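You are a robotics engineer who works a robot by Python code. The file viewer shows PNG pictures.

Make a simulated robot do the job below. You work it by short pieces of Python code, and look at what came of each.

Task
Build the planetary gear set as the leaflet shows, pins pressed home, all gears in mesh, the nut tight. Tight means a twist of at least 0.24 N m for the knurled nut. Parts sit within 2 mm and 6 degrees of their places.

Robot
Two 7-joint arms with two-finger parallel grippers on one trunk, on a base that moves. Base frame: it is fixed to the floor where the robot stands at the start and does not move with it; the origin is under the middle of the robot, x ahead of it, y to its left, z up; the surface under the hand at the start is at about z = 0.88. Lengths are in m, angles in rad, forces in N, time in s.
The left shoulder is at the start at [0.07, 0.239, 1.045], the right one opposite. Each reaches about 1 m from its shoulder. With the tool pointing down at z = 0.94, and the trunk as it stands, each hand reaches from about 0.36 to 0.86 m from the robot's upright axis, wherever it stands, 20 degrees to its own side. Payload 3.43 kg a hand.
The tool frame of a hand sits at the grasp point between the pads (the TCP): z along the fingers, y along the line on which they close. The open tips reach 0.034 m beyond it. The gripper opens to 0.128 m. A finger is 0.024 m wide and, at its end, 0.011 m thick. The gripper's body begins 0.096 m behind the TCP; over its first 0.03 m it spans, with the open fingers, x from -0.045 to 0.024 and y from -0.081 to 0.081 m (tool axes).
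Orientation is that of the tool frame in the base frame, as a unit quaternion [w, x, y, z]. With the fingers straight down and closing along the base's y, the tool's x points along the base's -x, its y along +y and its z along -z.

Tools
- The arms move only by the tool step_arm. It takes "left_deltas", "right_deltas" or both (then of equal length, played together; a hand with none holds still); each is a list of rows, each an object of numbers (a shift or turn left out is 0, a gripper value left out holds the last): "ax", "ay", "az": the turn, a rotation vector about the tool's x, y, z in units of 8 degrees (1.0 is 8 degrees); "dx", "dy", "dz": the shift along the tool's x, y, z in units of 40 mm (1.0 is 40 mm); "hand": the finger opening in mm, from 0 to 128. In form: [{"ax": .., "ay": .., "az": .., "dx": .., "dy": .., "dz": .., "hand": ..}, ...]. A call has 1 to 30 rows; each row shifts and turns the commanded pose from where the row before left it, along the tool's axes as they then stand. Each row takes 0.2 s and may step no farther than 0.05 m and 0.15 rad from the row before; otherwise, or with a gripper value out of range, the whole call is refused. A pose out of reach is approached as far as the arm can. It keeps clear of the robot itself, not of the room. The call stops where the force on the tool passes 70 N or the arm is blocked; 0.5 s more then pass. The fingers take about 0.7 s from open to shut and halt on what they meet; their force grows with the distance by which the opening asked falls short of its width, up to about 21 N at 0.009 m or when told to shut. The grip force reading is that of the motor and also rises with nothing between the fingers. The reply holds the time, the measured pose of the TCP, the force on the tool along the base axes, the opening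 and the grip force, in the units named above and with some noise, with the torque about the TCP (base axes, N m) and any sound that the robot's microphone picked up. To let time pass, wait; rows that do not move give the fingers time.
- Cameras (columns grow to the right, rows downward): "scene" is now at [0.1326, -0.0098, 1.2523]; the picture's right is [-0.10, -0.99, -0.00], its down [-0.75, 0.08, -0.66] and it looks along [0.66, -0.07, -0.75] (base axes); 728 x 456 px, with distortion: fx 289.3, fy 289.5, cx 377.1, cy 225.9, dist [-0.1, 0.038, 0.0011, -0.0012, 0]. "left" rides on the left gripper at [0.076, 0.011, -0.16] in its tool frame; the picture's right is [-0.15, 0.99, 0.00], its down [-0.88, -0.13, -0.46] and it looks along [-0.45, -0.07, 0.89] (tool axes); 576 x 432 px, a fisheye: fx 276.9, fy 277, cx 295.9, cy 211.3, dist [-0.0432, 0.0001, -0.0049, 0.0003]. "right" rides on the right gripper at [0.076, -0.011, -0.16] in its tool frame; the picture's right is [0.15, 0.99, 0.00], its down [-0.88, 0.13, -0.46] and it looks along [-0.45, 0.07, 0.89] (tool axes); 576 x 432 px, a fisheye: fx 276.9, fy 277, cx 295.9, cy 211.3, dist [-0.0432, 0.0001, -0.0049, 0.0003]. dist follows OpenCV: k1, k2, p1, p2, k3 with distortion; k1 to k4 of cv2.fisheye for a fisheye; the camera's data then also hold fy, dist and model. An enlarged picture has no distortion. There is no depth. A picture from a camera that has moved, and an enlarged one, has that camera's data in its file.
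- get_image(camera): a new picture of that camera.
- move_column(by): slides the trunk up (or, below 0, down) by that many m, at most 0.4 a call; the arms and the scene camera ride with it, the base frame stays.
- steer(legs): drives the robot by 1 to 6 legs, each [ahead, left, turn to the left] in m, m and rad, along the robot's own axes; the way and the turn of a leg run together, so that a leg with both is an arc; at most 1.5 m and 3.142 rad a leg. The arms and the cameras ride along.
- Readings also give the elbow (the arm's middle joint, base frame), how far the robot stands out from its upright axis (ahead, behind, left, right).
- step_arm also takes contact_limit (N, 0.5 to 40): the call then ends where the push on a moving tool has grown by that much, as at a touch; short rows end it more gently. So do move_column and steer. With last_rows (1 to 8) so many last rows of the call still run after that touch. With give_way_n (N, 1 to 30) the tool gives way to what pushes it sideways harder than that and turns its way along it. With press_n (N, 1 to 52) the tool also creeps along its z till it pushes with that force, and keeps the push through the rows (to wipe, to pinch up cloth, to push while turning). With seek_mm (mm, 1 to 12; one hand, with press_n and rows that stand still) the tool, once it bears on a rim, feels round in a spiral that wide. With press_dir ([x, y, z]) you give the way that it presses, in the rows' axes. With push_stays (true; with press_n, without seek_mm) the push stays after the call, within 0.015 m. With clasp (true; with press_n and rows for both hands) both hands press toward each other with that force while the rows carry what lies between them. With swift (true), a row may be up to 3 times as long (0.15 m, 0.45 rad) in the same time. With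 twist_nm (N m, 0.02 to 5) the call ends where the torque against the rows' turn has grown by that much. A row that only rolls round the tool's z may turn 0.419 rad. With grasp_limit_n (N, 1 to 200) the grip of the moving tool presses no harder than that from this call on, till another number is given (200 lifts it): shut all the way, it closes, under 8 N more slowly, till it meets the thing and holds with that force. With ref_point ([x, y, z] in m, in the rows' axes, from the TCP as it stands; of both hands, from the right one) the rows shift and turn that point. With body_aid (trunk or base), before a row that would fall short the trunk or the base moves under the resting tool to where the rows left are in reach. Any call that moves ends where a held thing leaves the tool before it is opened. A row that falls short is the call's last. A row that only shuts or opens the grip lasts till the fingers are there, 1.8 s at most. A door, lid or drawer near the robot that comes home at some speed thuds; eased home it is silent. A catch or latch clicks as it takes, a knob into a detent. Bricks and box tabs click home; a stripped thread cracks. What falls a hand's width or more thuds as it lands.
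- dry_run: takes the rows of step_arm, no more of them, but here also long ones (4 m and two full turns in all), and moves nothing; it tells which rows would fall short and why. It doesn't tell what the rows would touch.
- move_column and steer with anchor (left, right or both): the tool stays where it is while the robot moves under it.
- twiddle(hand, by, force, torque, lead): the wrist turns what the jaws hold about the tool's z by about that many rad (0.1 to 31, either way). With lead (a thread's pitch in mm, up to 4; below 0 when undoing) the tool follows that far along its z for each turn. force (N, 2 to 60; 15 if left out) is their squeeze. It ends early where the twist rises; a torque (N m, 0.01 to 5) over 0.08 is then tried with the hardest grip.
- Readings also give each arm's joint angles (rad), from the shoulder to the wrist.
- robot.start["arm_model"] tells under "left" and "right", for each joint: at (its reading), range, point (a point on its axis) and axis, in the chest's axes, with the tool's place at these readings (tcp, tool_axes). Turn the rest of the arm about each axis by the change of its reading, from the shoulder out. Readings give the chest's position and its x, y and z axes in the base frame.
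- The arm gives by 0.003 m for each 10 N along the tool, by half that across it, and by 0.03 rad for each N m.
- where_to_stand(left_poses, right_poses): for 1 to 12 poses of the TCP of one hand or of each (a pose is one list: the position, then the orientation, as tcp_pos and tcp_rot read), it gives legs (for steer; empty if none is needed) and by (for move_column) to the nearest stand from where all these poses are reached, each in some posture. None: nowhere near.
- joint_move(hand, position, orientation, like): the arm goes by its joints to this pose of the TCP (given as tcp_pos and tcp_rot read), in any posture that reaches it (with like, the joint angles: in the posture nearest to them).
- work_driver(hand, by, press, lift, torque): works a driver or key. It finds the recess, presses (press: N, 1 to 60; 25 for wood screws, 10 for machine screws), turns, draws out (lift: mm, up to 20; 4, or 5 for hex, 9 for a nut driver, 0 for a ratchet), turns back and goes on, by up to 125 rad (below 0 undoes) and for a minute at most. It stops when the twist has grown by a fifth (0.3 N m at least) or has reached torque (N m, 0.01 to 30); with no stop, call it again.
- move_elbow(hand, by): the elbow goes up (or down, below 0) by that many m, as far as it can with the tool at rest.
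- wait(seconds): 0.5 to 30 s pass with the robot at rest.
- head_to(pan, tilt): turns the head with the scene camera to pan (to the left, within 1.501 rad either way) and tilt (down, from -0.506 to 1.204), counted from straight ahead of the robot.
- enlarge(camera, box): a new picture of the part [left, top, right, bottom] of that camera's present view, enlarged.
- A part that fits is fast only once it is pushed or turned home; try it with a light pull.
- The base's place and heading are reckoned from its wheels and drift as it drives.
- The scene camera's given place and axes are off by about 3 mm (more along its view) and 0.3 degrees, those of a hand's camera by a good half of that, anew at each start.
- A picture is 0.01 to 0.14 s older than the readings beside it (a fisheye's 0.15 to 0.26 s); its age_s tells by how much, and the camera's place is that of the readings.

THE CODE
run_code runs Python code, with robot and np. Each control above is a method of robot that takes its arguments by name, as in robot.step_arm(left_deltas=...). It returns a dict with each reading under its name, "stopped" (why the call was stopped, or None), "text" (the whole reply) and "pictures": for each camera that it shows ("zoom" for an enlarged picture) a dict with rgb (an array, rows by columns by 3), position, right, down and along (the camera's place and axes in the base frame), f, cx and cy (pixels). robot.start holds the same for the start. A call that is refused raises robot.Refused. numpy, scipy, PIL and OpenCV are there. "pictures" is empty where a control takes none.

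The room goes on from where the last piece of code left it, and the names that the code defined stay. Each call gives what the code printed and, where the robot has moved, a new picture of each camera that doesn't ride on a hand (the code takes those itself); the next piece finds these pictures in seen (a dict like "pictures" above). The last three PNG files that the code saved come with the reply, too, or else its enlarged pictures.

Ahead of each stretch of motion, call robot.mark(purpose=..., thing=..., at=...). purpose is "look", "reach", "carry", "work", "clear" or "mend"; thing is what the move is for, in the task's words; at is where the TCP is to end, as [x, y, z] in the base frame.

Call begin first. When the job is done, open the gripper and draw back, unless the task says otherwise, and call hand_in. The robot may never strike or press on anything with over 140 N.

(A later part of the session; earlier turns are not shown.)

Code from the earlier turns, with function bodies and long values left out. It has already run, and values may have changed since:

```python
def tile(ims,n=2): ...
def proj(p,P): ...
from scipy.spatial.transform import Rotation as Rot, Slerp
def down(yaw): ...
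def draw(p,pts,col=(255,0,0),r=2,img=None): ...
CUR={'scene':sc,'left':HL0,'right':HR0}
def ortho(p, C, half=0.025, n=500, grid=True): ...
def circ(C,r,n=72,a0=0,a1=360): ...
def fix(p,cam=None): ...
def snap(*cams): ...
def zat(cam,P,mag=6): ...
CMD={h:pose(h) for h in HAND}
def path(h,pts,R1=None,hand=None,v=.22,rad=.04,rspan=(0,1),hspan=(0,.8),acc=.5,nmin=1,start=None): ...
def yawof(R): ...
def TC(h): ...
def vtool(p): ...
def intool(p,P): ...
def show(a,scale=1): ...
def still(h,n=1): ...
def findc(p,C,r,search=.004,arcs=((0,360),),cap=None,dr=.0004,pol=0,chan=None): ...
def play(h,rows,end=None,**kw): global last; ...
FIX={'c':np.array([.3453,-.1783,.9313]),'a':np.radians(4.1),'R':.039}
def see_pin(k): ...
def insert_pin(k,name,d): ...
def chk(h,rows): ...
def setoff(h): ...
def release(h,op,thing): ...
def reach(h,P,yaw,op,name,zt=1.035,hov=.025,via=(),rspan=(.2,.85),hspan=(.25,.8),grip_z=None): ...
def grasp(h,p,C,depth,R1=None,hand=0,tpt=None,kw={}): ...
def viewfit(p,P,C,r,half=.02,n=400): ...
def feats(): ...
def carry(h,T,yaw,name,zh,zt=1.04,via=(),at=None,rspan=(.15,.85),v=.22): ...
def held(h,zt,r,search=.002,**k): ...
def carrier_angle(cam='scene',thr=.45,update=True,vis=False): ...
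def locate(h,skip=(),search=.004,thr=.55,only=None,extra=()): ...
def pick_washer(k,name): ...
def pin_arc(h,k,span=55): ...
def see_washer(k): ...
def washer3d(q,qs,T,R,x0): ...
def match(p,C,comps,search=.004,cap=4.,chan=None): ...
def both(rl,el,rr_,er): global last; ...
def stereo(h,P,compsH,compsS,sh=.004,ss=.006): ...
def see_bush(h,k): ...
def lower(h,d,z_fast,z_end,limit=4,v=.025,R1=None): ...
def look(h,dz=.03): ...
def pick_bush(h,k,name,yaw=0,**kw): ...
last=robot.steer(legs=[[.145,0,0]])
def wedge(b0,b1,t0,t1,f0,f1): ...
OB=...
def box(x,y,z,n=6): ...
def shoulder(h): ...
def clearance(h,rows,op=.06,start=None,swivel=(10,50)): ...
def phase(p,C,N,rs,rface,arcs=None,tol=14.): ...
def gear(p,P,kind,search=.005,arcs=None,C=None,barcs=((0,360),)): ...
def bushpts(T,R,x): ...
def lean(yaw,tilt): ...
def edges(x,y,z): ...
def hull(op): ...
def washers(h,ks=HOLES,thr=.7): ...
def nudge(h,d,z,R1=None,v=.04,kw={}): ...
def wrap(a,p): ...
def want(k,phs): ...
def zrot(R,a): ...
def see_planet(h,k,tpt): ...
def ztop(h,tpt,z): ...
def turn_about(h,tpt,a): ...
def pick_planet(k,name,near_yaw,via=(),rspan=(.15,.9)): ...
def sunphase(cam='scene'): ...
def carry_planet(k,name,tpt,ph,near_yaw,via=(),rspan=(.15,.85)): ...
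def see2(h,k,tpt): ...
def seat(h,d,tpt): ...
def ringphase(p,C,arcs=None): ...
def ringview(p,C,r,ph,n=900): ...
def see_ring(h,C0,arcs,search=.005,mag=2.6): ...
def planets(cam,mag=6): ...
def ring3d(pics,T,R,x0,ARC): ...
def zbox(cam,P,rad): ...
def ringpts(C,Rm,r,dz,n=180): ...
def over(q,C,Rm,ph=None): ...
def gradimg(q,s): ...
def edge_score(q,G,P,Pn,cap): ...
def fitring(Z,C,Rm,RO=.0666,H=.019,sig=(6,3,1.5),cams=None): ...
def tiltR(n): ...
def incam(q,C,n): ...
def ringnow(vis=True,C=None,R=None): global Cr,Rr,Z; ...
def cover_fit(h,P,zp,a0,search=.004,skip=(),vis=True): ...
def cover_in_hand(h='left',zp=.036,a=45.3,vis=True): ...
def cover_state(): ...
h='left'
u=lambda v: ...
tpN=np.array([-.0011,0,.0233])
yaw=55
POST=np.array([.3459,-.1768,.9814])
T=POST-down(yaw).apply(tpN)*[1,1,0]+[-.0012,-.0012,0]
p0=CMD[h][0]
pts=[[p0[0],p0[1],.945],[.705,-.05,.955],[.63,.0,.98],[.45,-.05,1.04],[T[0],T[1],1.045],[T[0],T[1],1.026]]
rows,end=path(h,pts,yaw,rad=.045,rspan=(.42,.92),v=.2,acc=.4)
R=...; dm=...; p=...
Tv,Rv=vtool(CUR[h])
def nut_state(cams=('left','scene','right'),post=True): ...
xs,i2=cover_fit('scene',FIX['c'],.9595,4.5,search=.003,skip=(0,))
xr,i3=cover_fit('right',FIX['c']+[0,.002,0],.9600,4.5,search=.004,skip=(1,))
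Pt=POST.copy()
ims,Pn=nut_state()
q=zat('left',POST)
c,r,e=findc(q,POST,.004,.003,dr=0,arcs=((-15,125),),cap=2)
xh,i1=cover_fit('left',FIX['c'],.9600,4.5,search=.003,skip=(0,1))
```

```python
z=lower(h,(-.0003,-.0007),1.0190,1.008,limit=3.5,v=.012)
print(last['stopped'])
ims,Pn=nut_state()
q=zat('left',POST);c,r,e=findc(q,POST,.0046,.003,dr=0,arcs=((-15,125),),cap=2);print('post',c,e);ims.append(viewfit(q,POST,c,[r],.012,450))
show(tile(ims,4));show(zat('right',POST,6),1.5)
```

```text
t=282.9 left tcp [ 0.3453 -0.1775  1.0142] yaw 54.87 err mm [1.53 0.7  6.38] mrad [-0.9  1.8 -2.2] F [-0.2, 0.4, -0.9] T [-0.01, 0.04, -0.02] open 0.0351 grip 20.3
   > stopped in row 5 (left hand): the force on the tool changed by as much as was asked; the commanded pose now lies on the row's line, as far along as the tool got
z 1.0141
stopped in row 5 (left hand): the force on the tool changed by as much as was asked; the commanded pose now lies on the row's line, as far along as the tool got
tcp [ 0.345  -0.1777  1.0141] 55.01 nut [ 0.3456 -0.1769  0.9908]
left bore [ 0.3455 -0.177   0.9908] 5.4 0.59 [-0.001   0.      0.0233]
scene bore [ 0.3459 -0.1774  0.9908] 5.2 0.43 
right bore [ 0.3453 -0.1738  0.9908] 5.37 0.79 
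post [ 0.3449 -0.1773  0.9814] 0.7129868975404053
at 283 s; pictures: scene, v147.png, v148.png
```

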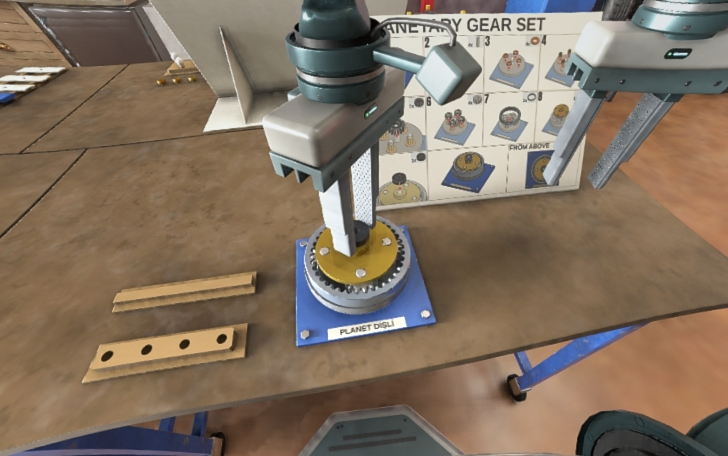

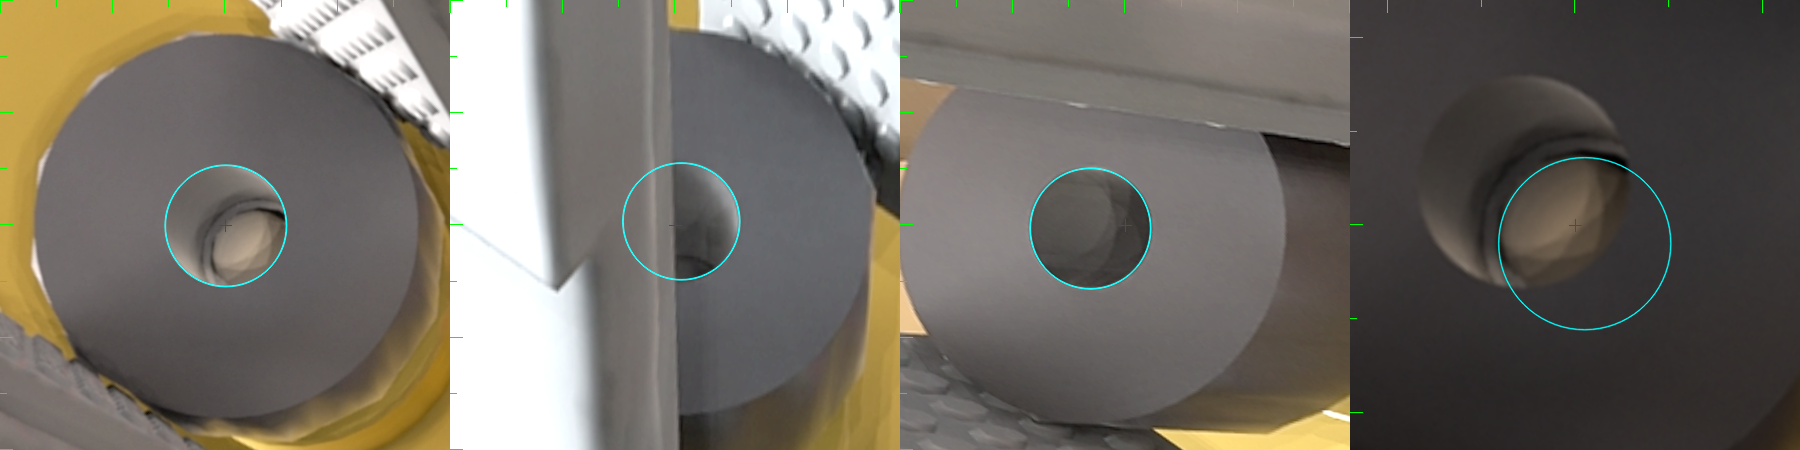

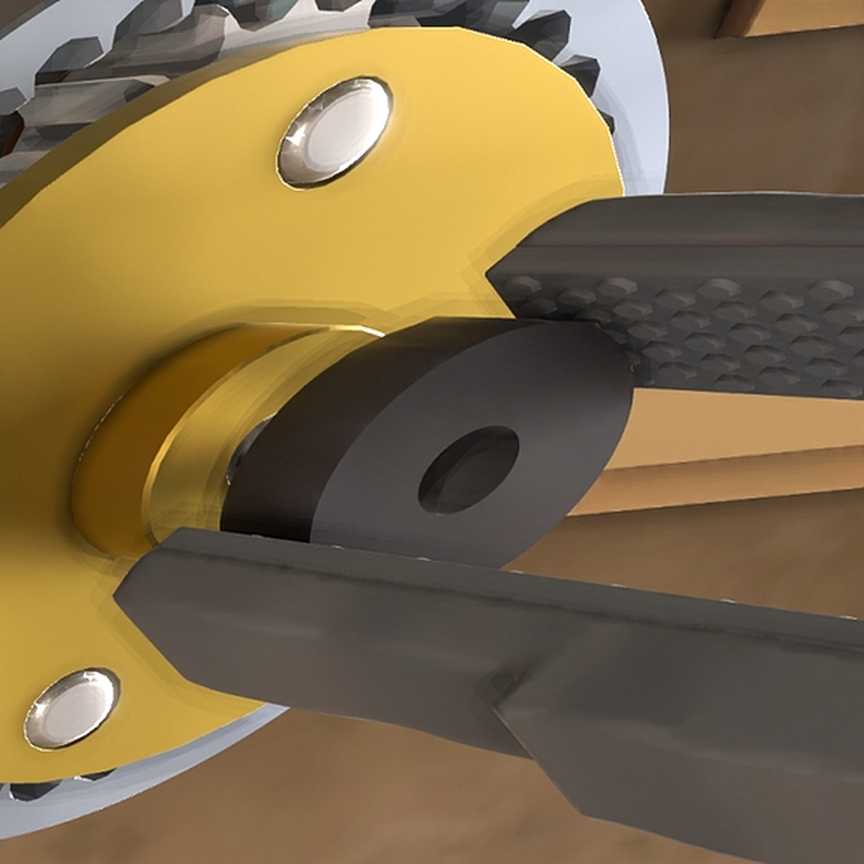

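```python
rows=[dict(az=a) for a in (1,2,2.25,2.25,2.25,2.25,2,1)];A=sum(r['az'] for r in rows)*8;print(A);chk(h,rows)
robot.mark(purpose='work',thing='knurled nut',at=[.3457,-.1773,1.007])
R1,dxy=turn_about(h,tpN,-A);end=(CMD[h][0]+[dxy[0],dxy[1],0],R1)
play(h,rows+still(h),end,press_n=3,ref_point=[-.0011,0,.03],twist_nm=.15)
print(last['text'])
ims,Pn=nut_state();show(tile(ims,3));show(tile([zat('right',POST,6),zat('scene',POST,6)]),1.2)
```

```text
120.0
t=285.2 left tcp [ 0.3452 -0.1745  1.0154] yaw -65.09 err mm [1.26 1.8  1.32] mrad [ 1.1  1.7 -1.6] F [-0.3, -0.1, 0.3] T [0.0, -0.02, 0.01] open 0.0351 grip 20.9
time_s: 285.2
left_tcp_pos: [0.3452, -0.1745, 1.0154]
left_tcp_rot: [-0.001, 0.538, 0.843, 0.0]
left_wrist_force: [-0.3, -0.1, 0.3]
left_torque: [0.0, -0.02, 0.01]
left_opening: 0.0351
left_grip_force: 20.9
left_joint angles: [1.96, 0.25, -1.312, 2.169, -1.061, 1.634, -2.293]
left_elbow: [0.4503, 0.1434, 1.2136]
right_tcp_pos: [0.3884, -0.4707, 1.0392]
right_tcp_rot: [-0.002, 0.086, 0.996, 0.002]
right_wrist_force: [0.9, 0.0, 0.0]
right_torque: [0.04, 0.04, 0.02]
right_opening: 0.0525
right_grip_force: 0.1
right_joint angles: [2.477, 1.038, -1.927, 2.239, 2.185, -1.651, 1.318]
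right_elbow: [0.224, -0.7644, 1.232]
left joints allow a turn about the tool's z of: [0.873, -6.283]
trunk travel left (down, up): [-0.527, 0.413]
robot x, y, heading: [-0.0083, -0.1709, -0.002]
stands out: [0.546, 0.299, 0.39, 0.671]
chest position: [-0.0037, -0.1737, 1.0469]
chest axes: [[1.0, 0.0019, -0.0031], [-0.0019, 1.0, 0.0013], [0.0031, -0.0013, 1.0]]
head pan, tilt: [-0.101, 0.848]
tcp [ 0.3463 -0.1763  1.0135] -65.04 nut [ 0.3467 -0.1773  0.9902]
left bore [ 0.3465 -0.1768  0.9902] 5.1 0.69 [-0.0006  0.0001  0.0233]
scene bore [ 0.346  -0.1766  0.9902] 5.1 0.35 
right bore [ 0.345  -0.174   0.9902] 5.4 0.74
at 285 s; pictures: scene, v149.png, v150.png
```

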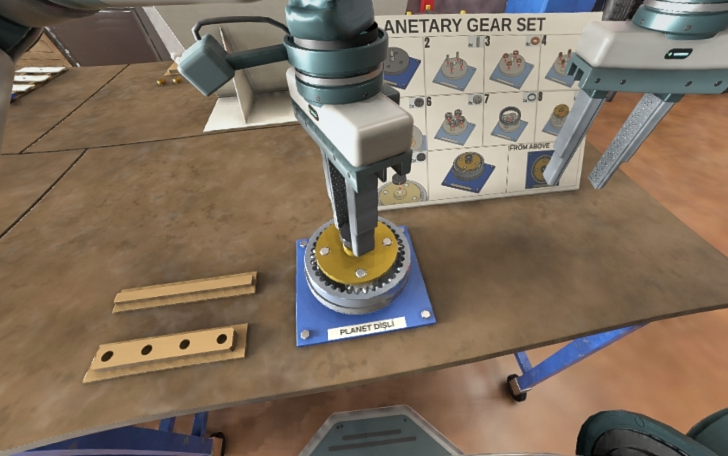

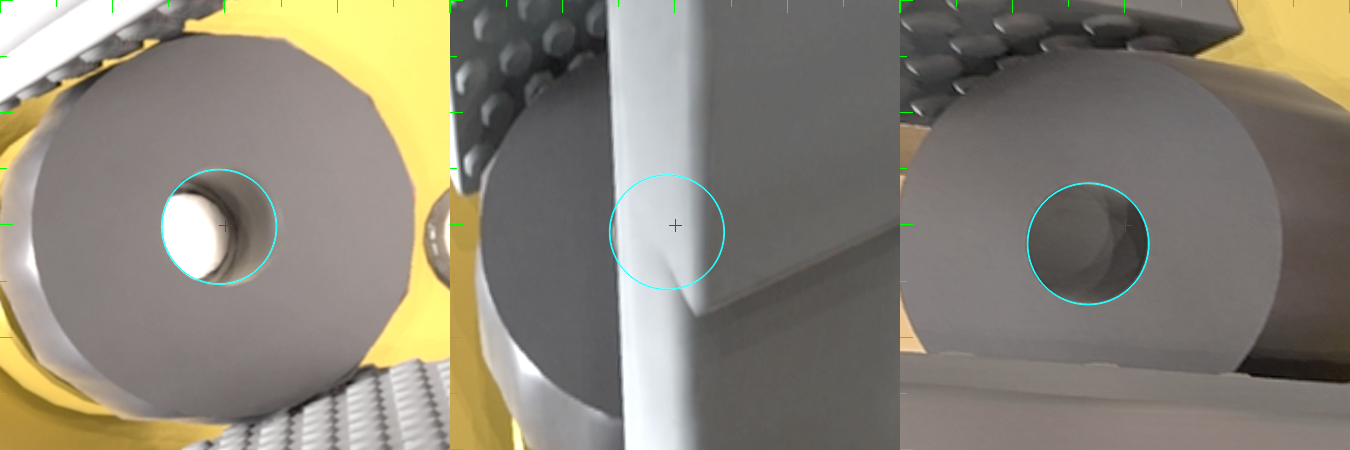

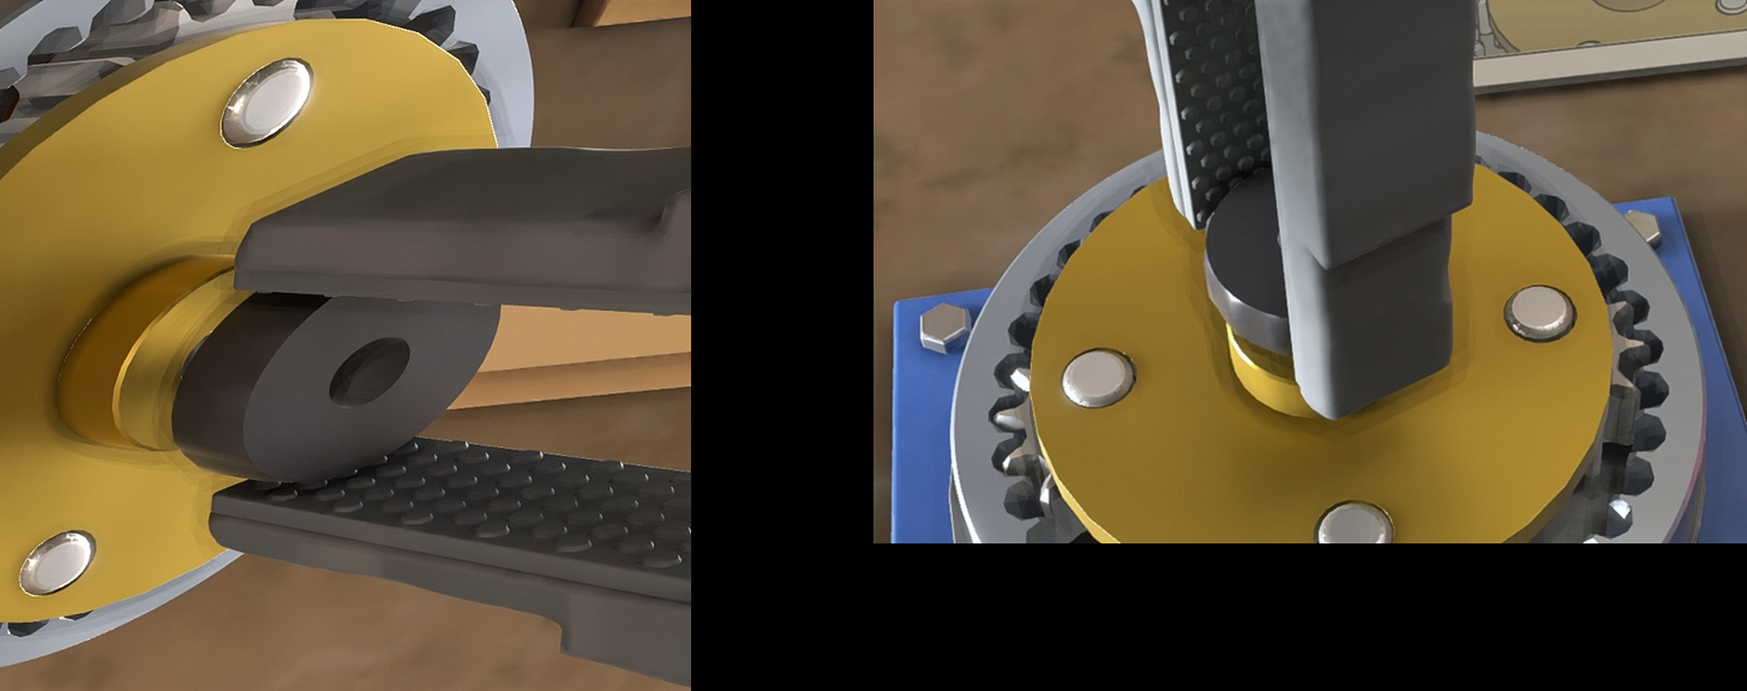

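```python
rows=[dict(hand=44.)]+[dict(dx=-.0011/.04,az=-1.5)]+[dict(az=a) for a in (-2.9,-2.9,-2.9,-2.9,-1.9)];A=sum(r.get('az',0) for r in rows)*8;print(A);chk(h,rows)
c0,R0=CMD[h];end=(c0+R0.apply([-.0011,0,0]),zrot(R0,-A))
play(h,rows,end);snap(h);Tv,Rv=vtool(CUR[h]);Pn=np.array([Tv[0],Tv[1],.9902])
q=zat(h,Pn);c,r,e=findc(q,Pn,.0053,.003,dr=.0002,cap=2);off=intool(CUR[h],c);print('nut in tool',off,r,e)
show(viewfit(q,Pn,c,r,.025,600))
if np.linalg.norm(off[:2])<.0012 and e>.5:
    last=robot.twiddle(hand=h,by=12.5,force=15,torque=.36,lead=1.5);print(last['text'])
    ims,Pn=nut_state(('left','right'));show(tile(ims,3));show(tile([zat('right',POST,6),zat('scene',POST,6)]),1.2)
```

```text
-120.0
t=287.4 left tcp [ 0.3453 -0.1752  1.0139] yaw 55.18 err mm [ 0.9  2.1 -1.5] mrad [-4.5  4.4  3.2] F [-0.7, 0.0, 0.5] T [0.03, -0.02, 0.0] open 0.0444 grip 0.0
nut in tool [ 0.0004 -0.001   0.0232] 0.0054 0.5749798653930779
time_s: 334.4
left_tcp_pos: [0.3459, -0.1765, 1.015]
left_tcp_rot: [0.0, -0.489, 0.872, 0.003]
left_wrist_force: [-0.7, 0.3, 0.3]
left_mean force: [-0.61, -0.37, -0.28]
left_torque: [-0.05, 0.0, -0.01]
left_opening: 0.0545
left_grip_force: 0.1
left_joint angles: [1.939, 0.239, -1.29, 2.166, -1.07, 1.66, -0.12]
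left_elbow: [0.4551, 0.1432, 1.2096]
right_tcp_pos: [0.3887, -0.4707, 1.0391]
right_tcp_rot: [-0.003, 0.086, 0.996, 0.002]
right_wrist_force: [-1.0, -0.9, 0.3]
right_mean force: [0.07, 0.05, -0.16]
right_torque: [0.03, -0.02, 0.0]
right_opening: 0.0525
right_grip_force: 0.0
right_joint angles: [2.477, 1.038, -1.927, 2.239, 2.187, -1.651, 1.318]
right_elbow: [0.224, -0.7644, 1.232]
trunk travel left (down, up): [-0.527, 0.413]
robot x, y, heading: [-0.0083, -0.171, -0.002]
stands out: [0.55, 0.299, 0.386, 0.671]
chest position: [-0.0034, -0.1738, 1.0465]
chest axes: [[1.0, 0.0019, -0.0033], [-0.0019, 1.0, 0.0013], [0.0033, -0.0013, 1.0]]
head pan, tilt: [-0.101, 0.848]
fingers rolled: 12.497
strokes: 6
tcp [ 0.3464 -0.1763  1.0147] 58.58 nut [ 0.3469 -0.1753  0.9914]
left bore [ 0.3454 -0.1772  0.9914] 5.3 0.6 [0.0013 0.0003 0.0233]
right bore [ 0.3447 -0.1786  0.9914] 5.1 0.34
at 334 s; pictures: scene, v151.png, v152.png, v153.png
```

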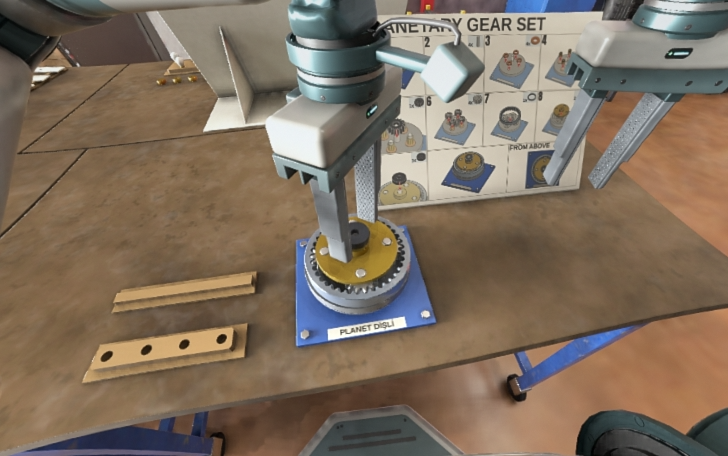

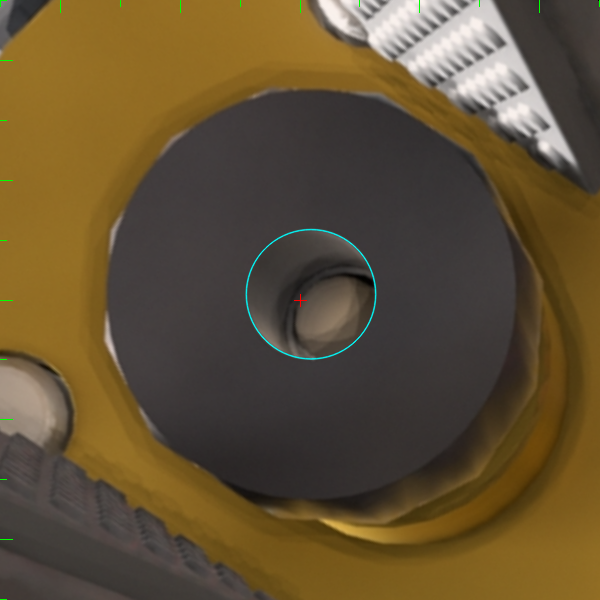

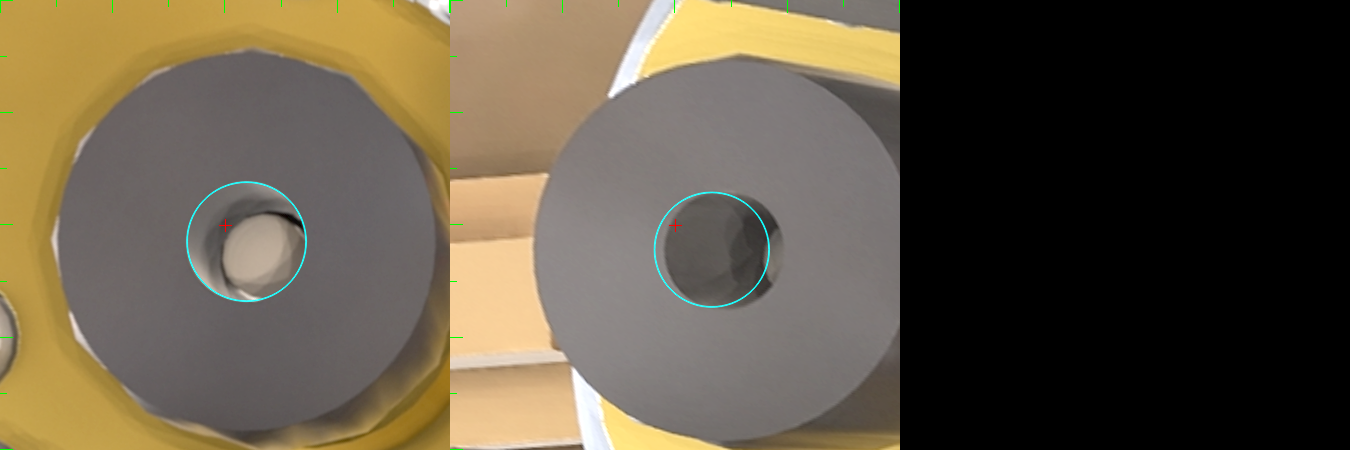

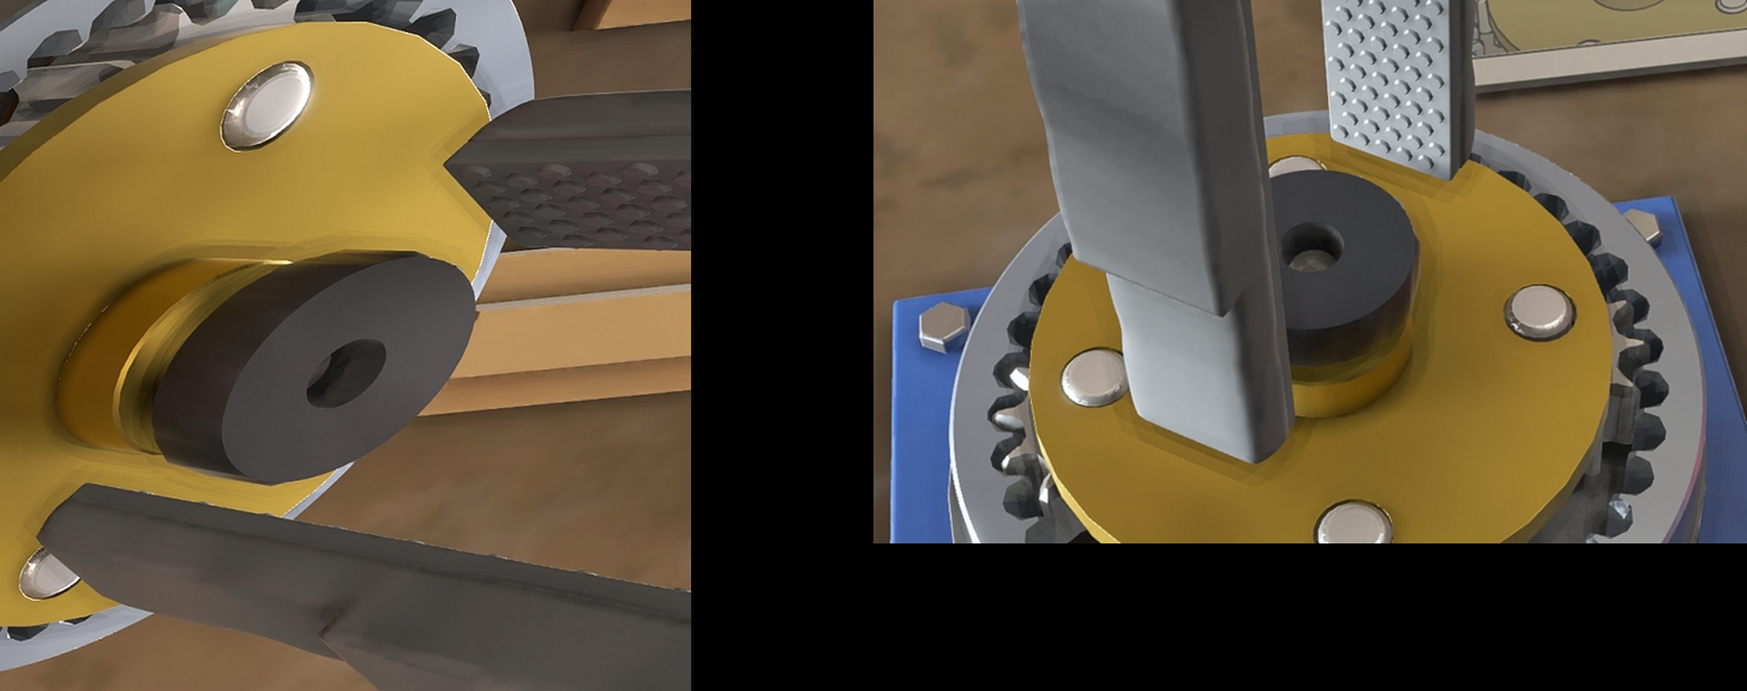

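```python
def nut_now(z0):
    snap('left','scene','right');Pn=np.array([POST[0],POST[1],z0]);rays=[];ims=[];cs={}
    for cam in ('left','scene','right'):
        q=zat(cam,Pn);c,r,e=findc(q,Pn,.0053,.005,dr=.0002,cap=2);print(cam,c,round(r*1000,2),round(e,2));cs[cam]=c
        im=viewfit(q,Pn,c,r,.02,450);ims.append(np.clip((im/255.)**.7*300,0,255).astype(np.uint8))
    o=CUR['right']['position'];c=cs['right'];zt=o[2]+(c[2]-o[2])*(-.1739-o[1])/(c[1]-o[1]);print('top from the right camera',round(zt,4))
    return cs,zt,ims
cs,zt,ims=nut_now(.9872);show(tile(ims,3));print(intool(CUR['left'],cs['left']),vtool(CUR['left'])[0],vtool(CUR['left'])[1].apply([0,0,1]))
Ph=np.array([POST[0],POST[1],.9705])
for cam in ('scene','right'):
    q=zat(cam,Ph);a=np.degrees(np.arctan2(*(q['position']-Ph)[[1,0]]));c,r,e=findc(q,Ph+([0,.002,0] if cam=='right' else 0),.0157,.003,dr=.0003,arcs=((a-50,a+50),));print('hub',cam,c,r,e)
```

```text
left [ 0.3465 -0.1759  0.9872] 5.43 0.62
scene [ 0.3461 -0.1772  0.9872] 5.37 0.57
right [ 0.3453 -0.1738  0.9872] 5.4 0.74
top from the right camera 0.9873
[-0.0004 -0.      0.0275] [ 0.3464 -0.1763  1.0147] [-0.0011  0.0047 -1.    ]
hub scene [ 0.3457 -0.1774  0.9705] 0.01595 0.31373331789718895
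hub right [ 0.3451 -0.175   0.9705] 0.01575 0.6443941618314908
at 334 s; pictures: v154.png
```

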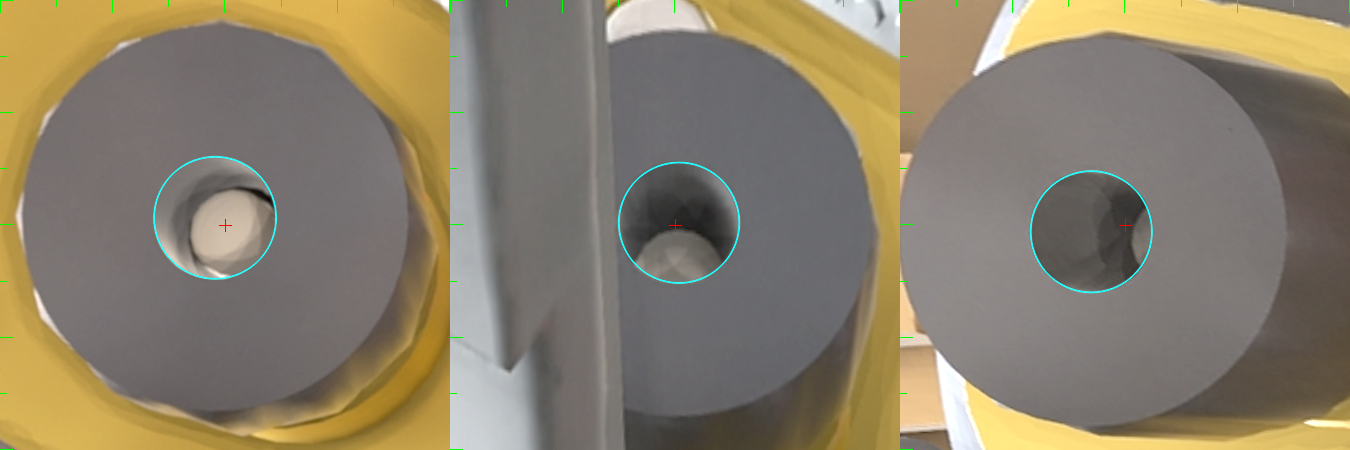

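```python
rows=[dict(dz=.0021/40*1000,az=.85),dict(dz=.0021/40*1000,az=.85)]
play(h,rows)
last=robot.twiddle(hand=h,by=26,force=15,torque=.36,lead=1.5);print(last['text'])
cs,zt,ims=nut_now(.9835);show(tile(ims,3));show(tile([zat('right',POST,6),zat('scene',POST,6)]),1.2)
```

```text
t=335.4 left tcp [ 0.3462 -0.1766  1.0105] yaw 44.77 err mm [ 1.8  0.7 -4.9] mrad [   0.9    2.7 -178.5] F [0.1, 0.1, 0.2] T [-0.01, -0.05, -0.02] open 0.0545 grip 0.0
time_s: 398.6
left_tcp_pos: [0.3455, -0.175, 1.013]
left_tcp_rot: [-0.002, 0.736, 0.677, -0.001]
left_wrist_force: [0.6, -0.1, 0.4]
left_mean force: [-0.1, 0.09, 0.52]
left_torque: [0.0, 0.04, 0.0]
left_opening: 0.0545
left_grip_force: 0.0
left_joint angles: [1.641, 0.106, -0.983, 2.173, -1.145, 2.007, -2.616]
left_elbow: [0.4904, 0.0885, 1.0958]
right_tcp_pos: [0.3886, -0.4707, 1.0392]
right_tcp_rot: [-0.003, 0.086, 0.996, 0.002]
right_wrist_force: [-0.5, -0.2, 0.1]
right_mean force: [-0.17, 0.09, -0.02]
right_torque: [0.0, 0.03, -0.04]
right_opening: 0.0525
right_grip_force: 0.1
right_joint angles: [2.477, 1.038, -1.927, 2.239, 2.185, -1.651, 1.319]
right_elbow: [0.224, -0.7644, 1.232]
trunk travel left (down, up): [-0.527, 0.413]
robot x, y, heading: [-0.0083, -0.171, -0.002]
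stands out: [0.577, 0.299, 0.342, 0.671]
chest position: [-0.0034, -0.1739, 1.0473]
chest axes: [[1.0, 0.0019, -0.0033], [-0.0019, 1.0, 0.0015], [0.0033, -0.0015, 1.0]]
head pan, tilt: [-0.101, 0.848]
fingers rolled: 18.151
strokes: 7
left [ 0.3451 -0.1777  0.9835] 5.1 0.72
scene [ 0.3424 -0.1817  0.9835] 5.1 0.23
right [ 0.3455 -0.1724  0.9835] 5.5 0.55
top from the right camera 0.9846
at 399 s; pictures: scene, v155.png, v156.png
```

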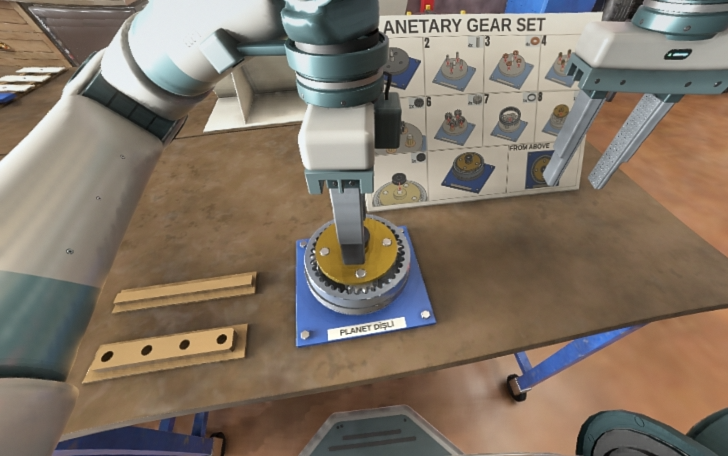

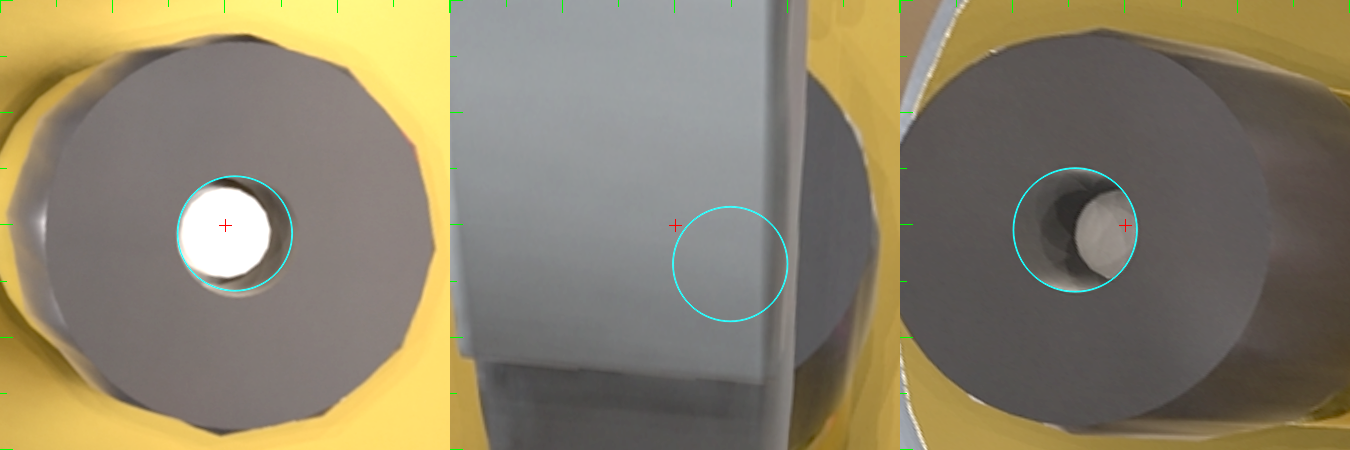

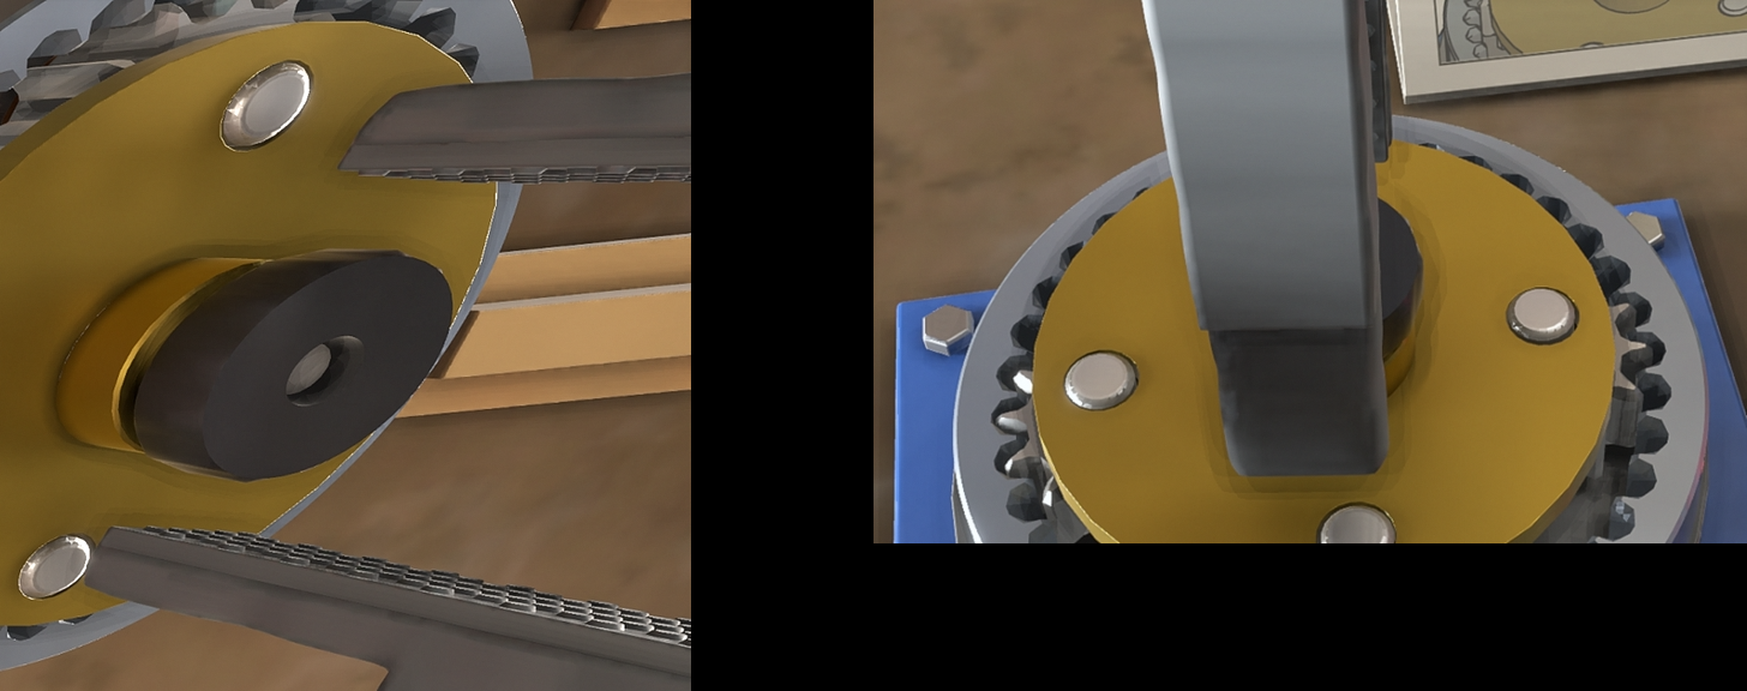

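```python
print({k:v for k,v in last.items() if k not in ('text','pictures') and not k.startswith('right')})
Tv,Rv=vtool(CUR['left']);print(Tv,yawof(Rv),Rv.apply([0,0,1]))
p=CUR['right'];u,v=proj(p,[.345,-.174,.975])[0];q=fix(robot.enlarge(camera='right',box=[int(u-22),int(v-22),int(u+22),int(v+22)])['pictures']['zoom'],'right')
im=q['rgb'].copy();im=np.clip((im/255.)**.7*280,0,255).astype(np.uint8)
im2=im.copy()
for z,r,col in ((.9846,.0172,(255,0,0)),(.9846-.013,.0175,(0,255,0)),(.970,.0158,(0,255,255)),(.9598,.016,(255,0,255))): im2=draw(q,circ([.3453,-.1739,z],r,120),col,.8,im2)
show(tile([im,im2]),1.5)
```

```text
{'stopped': None, 'time_s': 398.6, 'left_tcp_pos': [0.3455, -0.175, 1.013], 'left_tcp_rot': [-0.002, 0.736, 0.677, -0.001], 'left_wrist_force': [0.6, -0.1, 0.4], 'left_mean force': [-0.1, 0.09, 0.52], 'left_torque': [0.0, 0.04, 0.0], 'left_opening': 0.0545, 'left_grip_force': 0.0, 'left_joint angles': [1.641, 0.106, -0.983, 2.173, -1.145, 2.007, -2.616], 'left_elbow': [0.4904, 0.0885, 1.0958], 'trunk travel left (down, up)': [-0.527, 0.413], 'robot x, y, heading': [-0.0083, -0.171, -0.002], 'stands out': [0.577, 0.299, 0.342, 0.671], 'chest position': [-0.0034, -0.1739, 1.0473], 'chest axes': [[1.0, 0.0019, -0.0033], [-0.0019, 1.0, 0.0015], [0.0033, -0.0015, 1.0]], 'head pan, tilt': [-0.101, 0.848], 'fingers rolled': 18.151, 'strokes': 7}
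[ 0.3445 -0.1775  1.0118] -94.71443386370179 [-0.0023  0.0021 -1.    ]
at 399 s; pictures: v157.png
```

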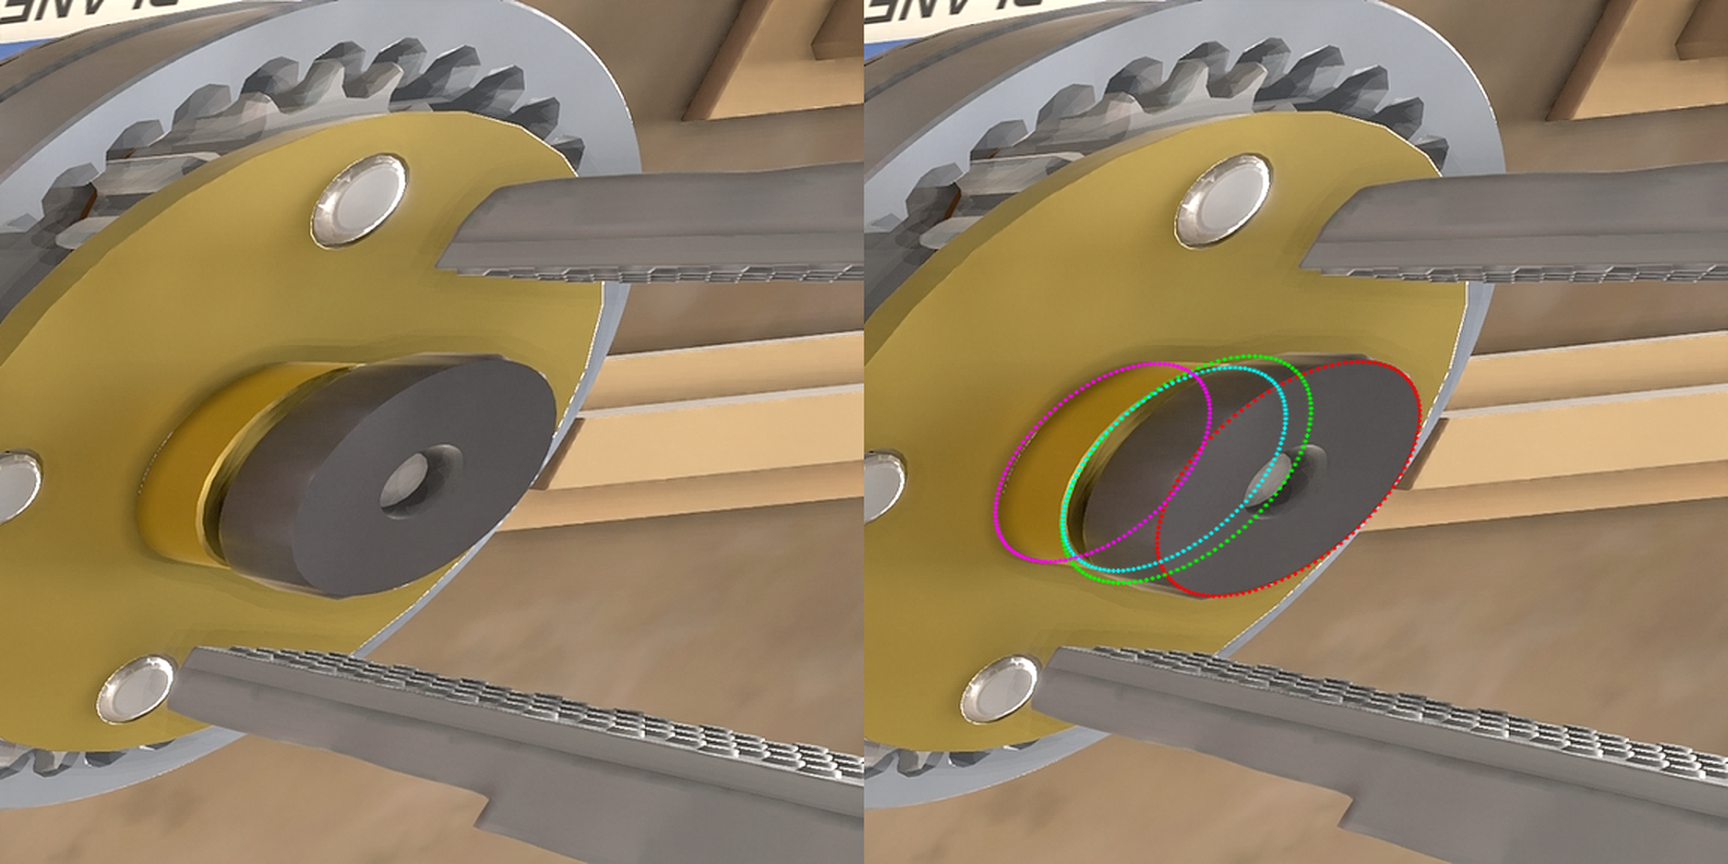

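```python
A=(71+94.7)/8;w=np.array([1.5,2.9,2.9,2.9,2.9,2.9,2.9,1.8]);w*=A/w.sum();assert w.max()<2.99
rows=[dict(az=-float(a)) for a in w[:-1]]+[dict(az=-float(w[-1])/2,dz=1.55/40)]*2
chk(h,rows);play(h,rows);snap(h);Tv,Rv=vtool(CUR[h]);Pn=np.array([Tv[0],Tv[1],.9846])
q=zat(h,Pn);c,r,e=findc(q,Pn,.0053,.003,dr=.0002,cap=2);off=intool(CUR[h],c);print(Tv,yawof(Rv),'nut in tool',off,r,e)
v0=viewfit(q,Pn,c,r,.02,450)
if np.linalg.norm(off[:2])<.0016:
    last=robot.twiddle(hand=h,by=14,force=18,torque=.36,lead=1.5);print('STOP',last['stopped']);print(last['text'])
    cs,zt,ims=nut_now(.9835);show(tile([v0]+ims,4));show(tile([zat('right',POST,6),zat('scene',POST,6)]),1.2)
else: show(v0)
```

```text
t=401.0 left tcp [ 0.3457 -0.1764  1.0093] yaw 71.20 err mm [ 1.3  0.9 -6.1] mrad [ -2.6  -3.6 282.7] F [0.1, 0.3, -0.3] T [0.0, -0.01, 0.0] open 0.0545 grip 0.0
[ 0.3454 -0.1762  1.0072] 71.3952737105035 nut in tool [ 0.0008 -0.0001  0.0226] 0.0051 0.6776571189797452
STOP None
time_s: 455.0
left_tcp_pos: [0.3473, -0.1758, 1.0141]
left_tcp_rot: [-0.001, 0.092, 0.996, -0.005]
left_wrist_force: [-0.2, 0.9, -0.4]
left_mean force: [0.11, 0.03, 0.59]
left_torque: [0.02, -0.01, -0.02]
left_opening: 0.0547
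left_grip_force: 0.0
left_joint angles: [1.688, 0.143, -1.028, 2.175, -1.141, 1.937, -1.185]
left_elbow: [0.487, 0.1023, 1.1165]
right_tcp_pos: [0.3886, -0.4707, 1.0392]
right_tcp_rot: [-0.003, 0.086, 0.996, 0.002]
right_wrist_force: [0.3, 0.2, -0.1]
right_mean force: [-0.03, -0.13, -0.06]
right_torque: [0.0, 0.0, -0.01]
right_opening: 0.0525
right_grip_force: 0.1
right_joint angles: [2.475, 1.038, -1.929, 2.241, 2.185, -1.649, 1.319]
right_elbow: [0.2212, -0.7663, 1.2333]
trunk travel left (down, up): [-0.526, 0.414]
robot x, y, heading: [-0.0083, -0.1709, -0.002]
stands out: [0.576, 0.299, 0.356, 0.671]
chest position: [-0.0034, -0.1717, 1.0478]
chest axes: [[1.0, 0.0019, -0.0033], [-0.0019, 1.0, 0.0014], [0.0033, -0.0014, 1.0]]
head pan, tilt: [-0.101, 0.848]
fingers rolled: 13.998
strokes: 6
left [ 0.3469 -0.1767  0.9835] 5.5 0.72
scene [ 0.3469 -0.177   0.9835] 5.4 0.67
right [ 0.3512 -0.1819  0.9835] 5.37 0.2
top from the right camera 0.9775
at 455 s; pictures: scene, v158.png, v159.png
```

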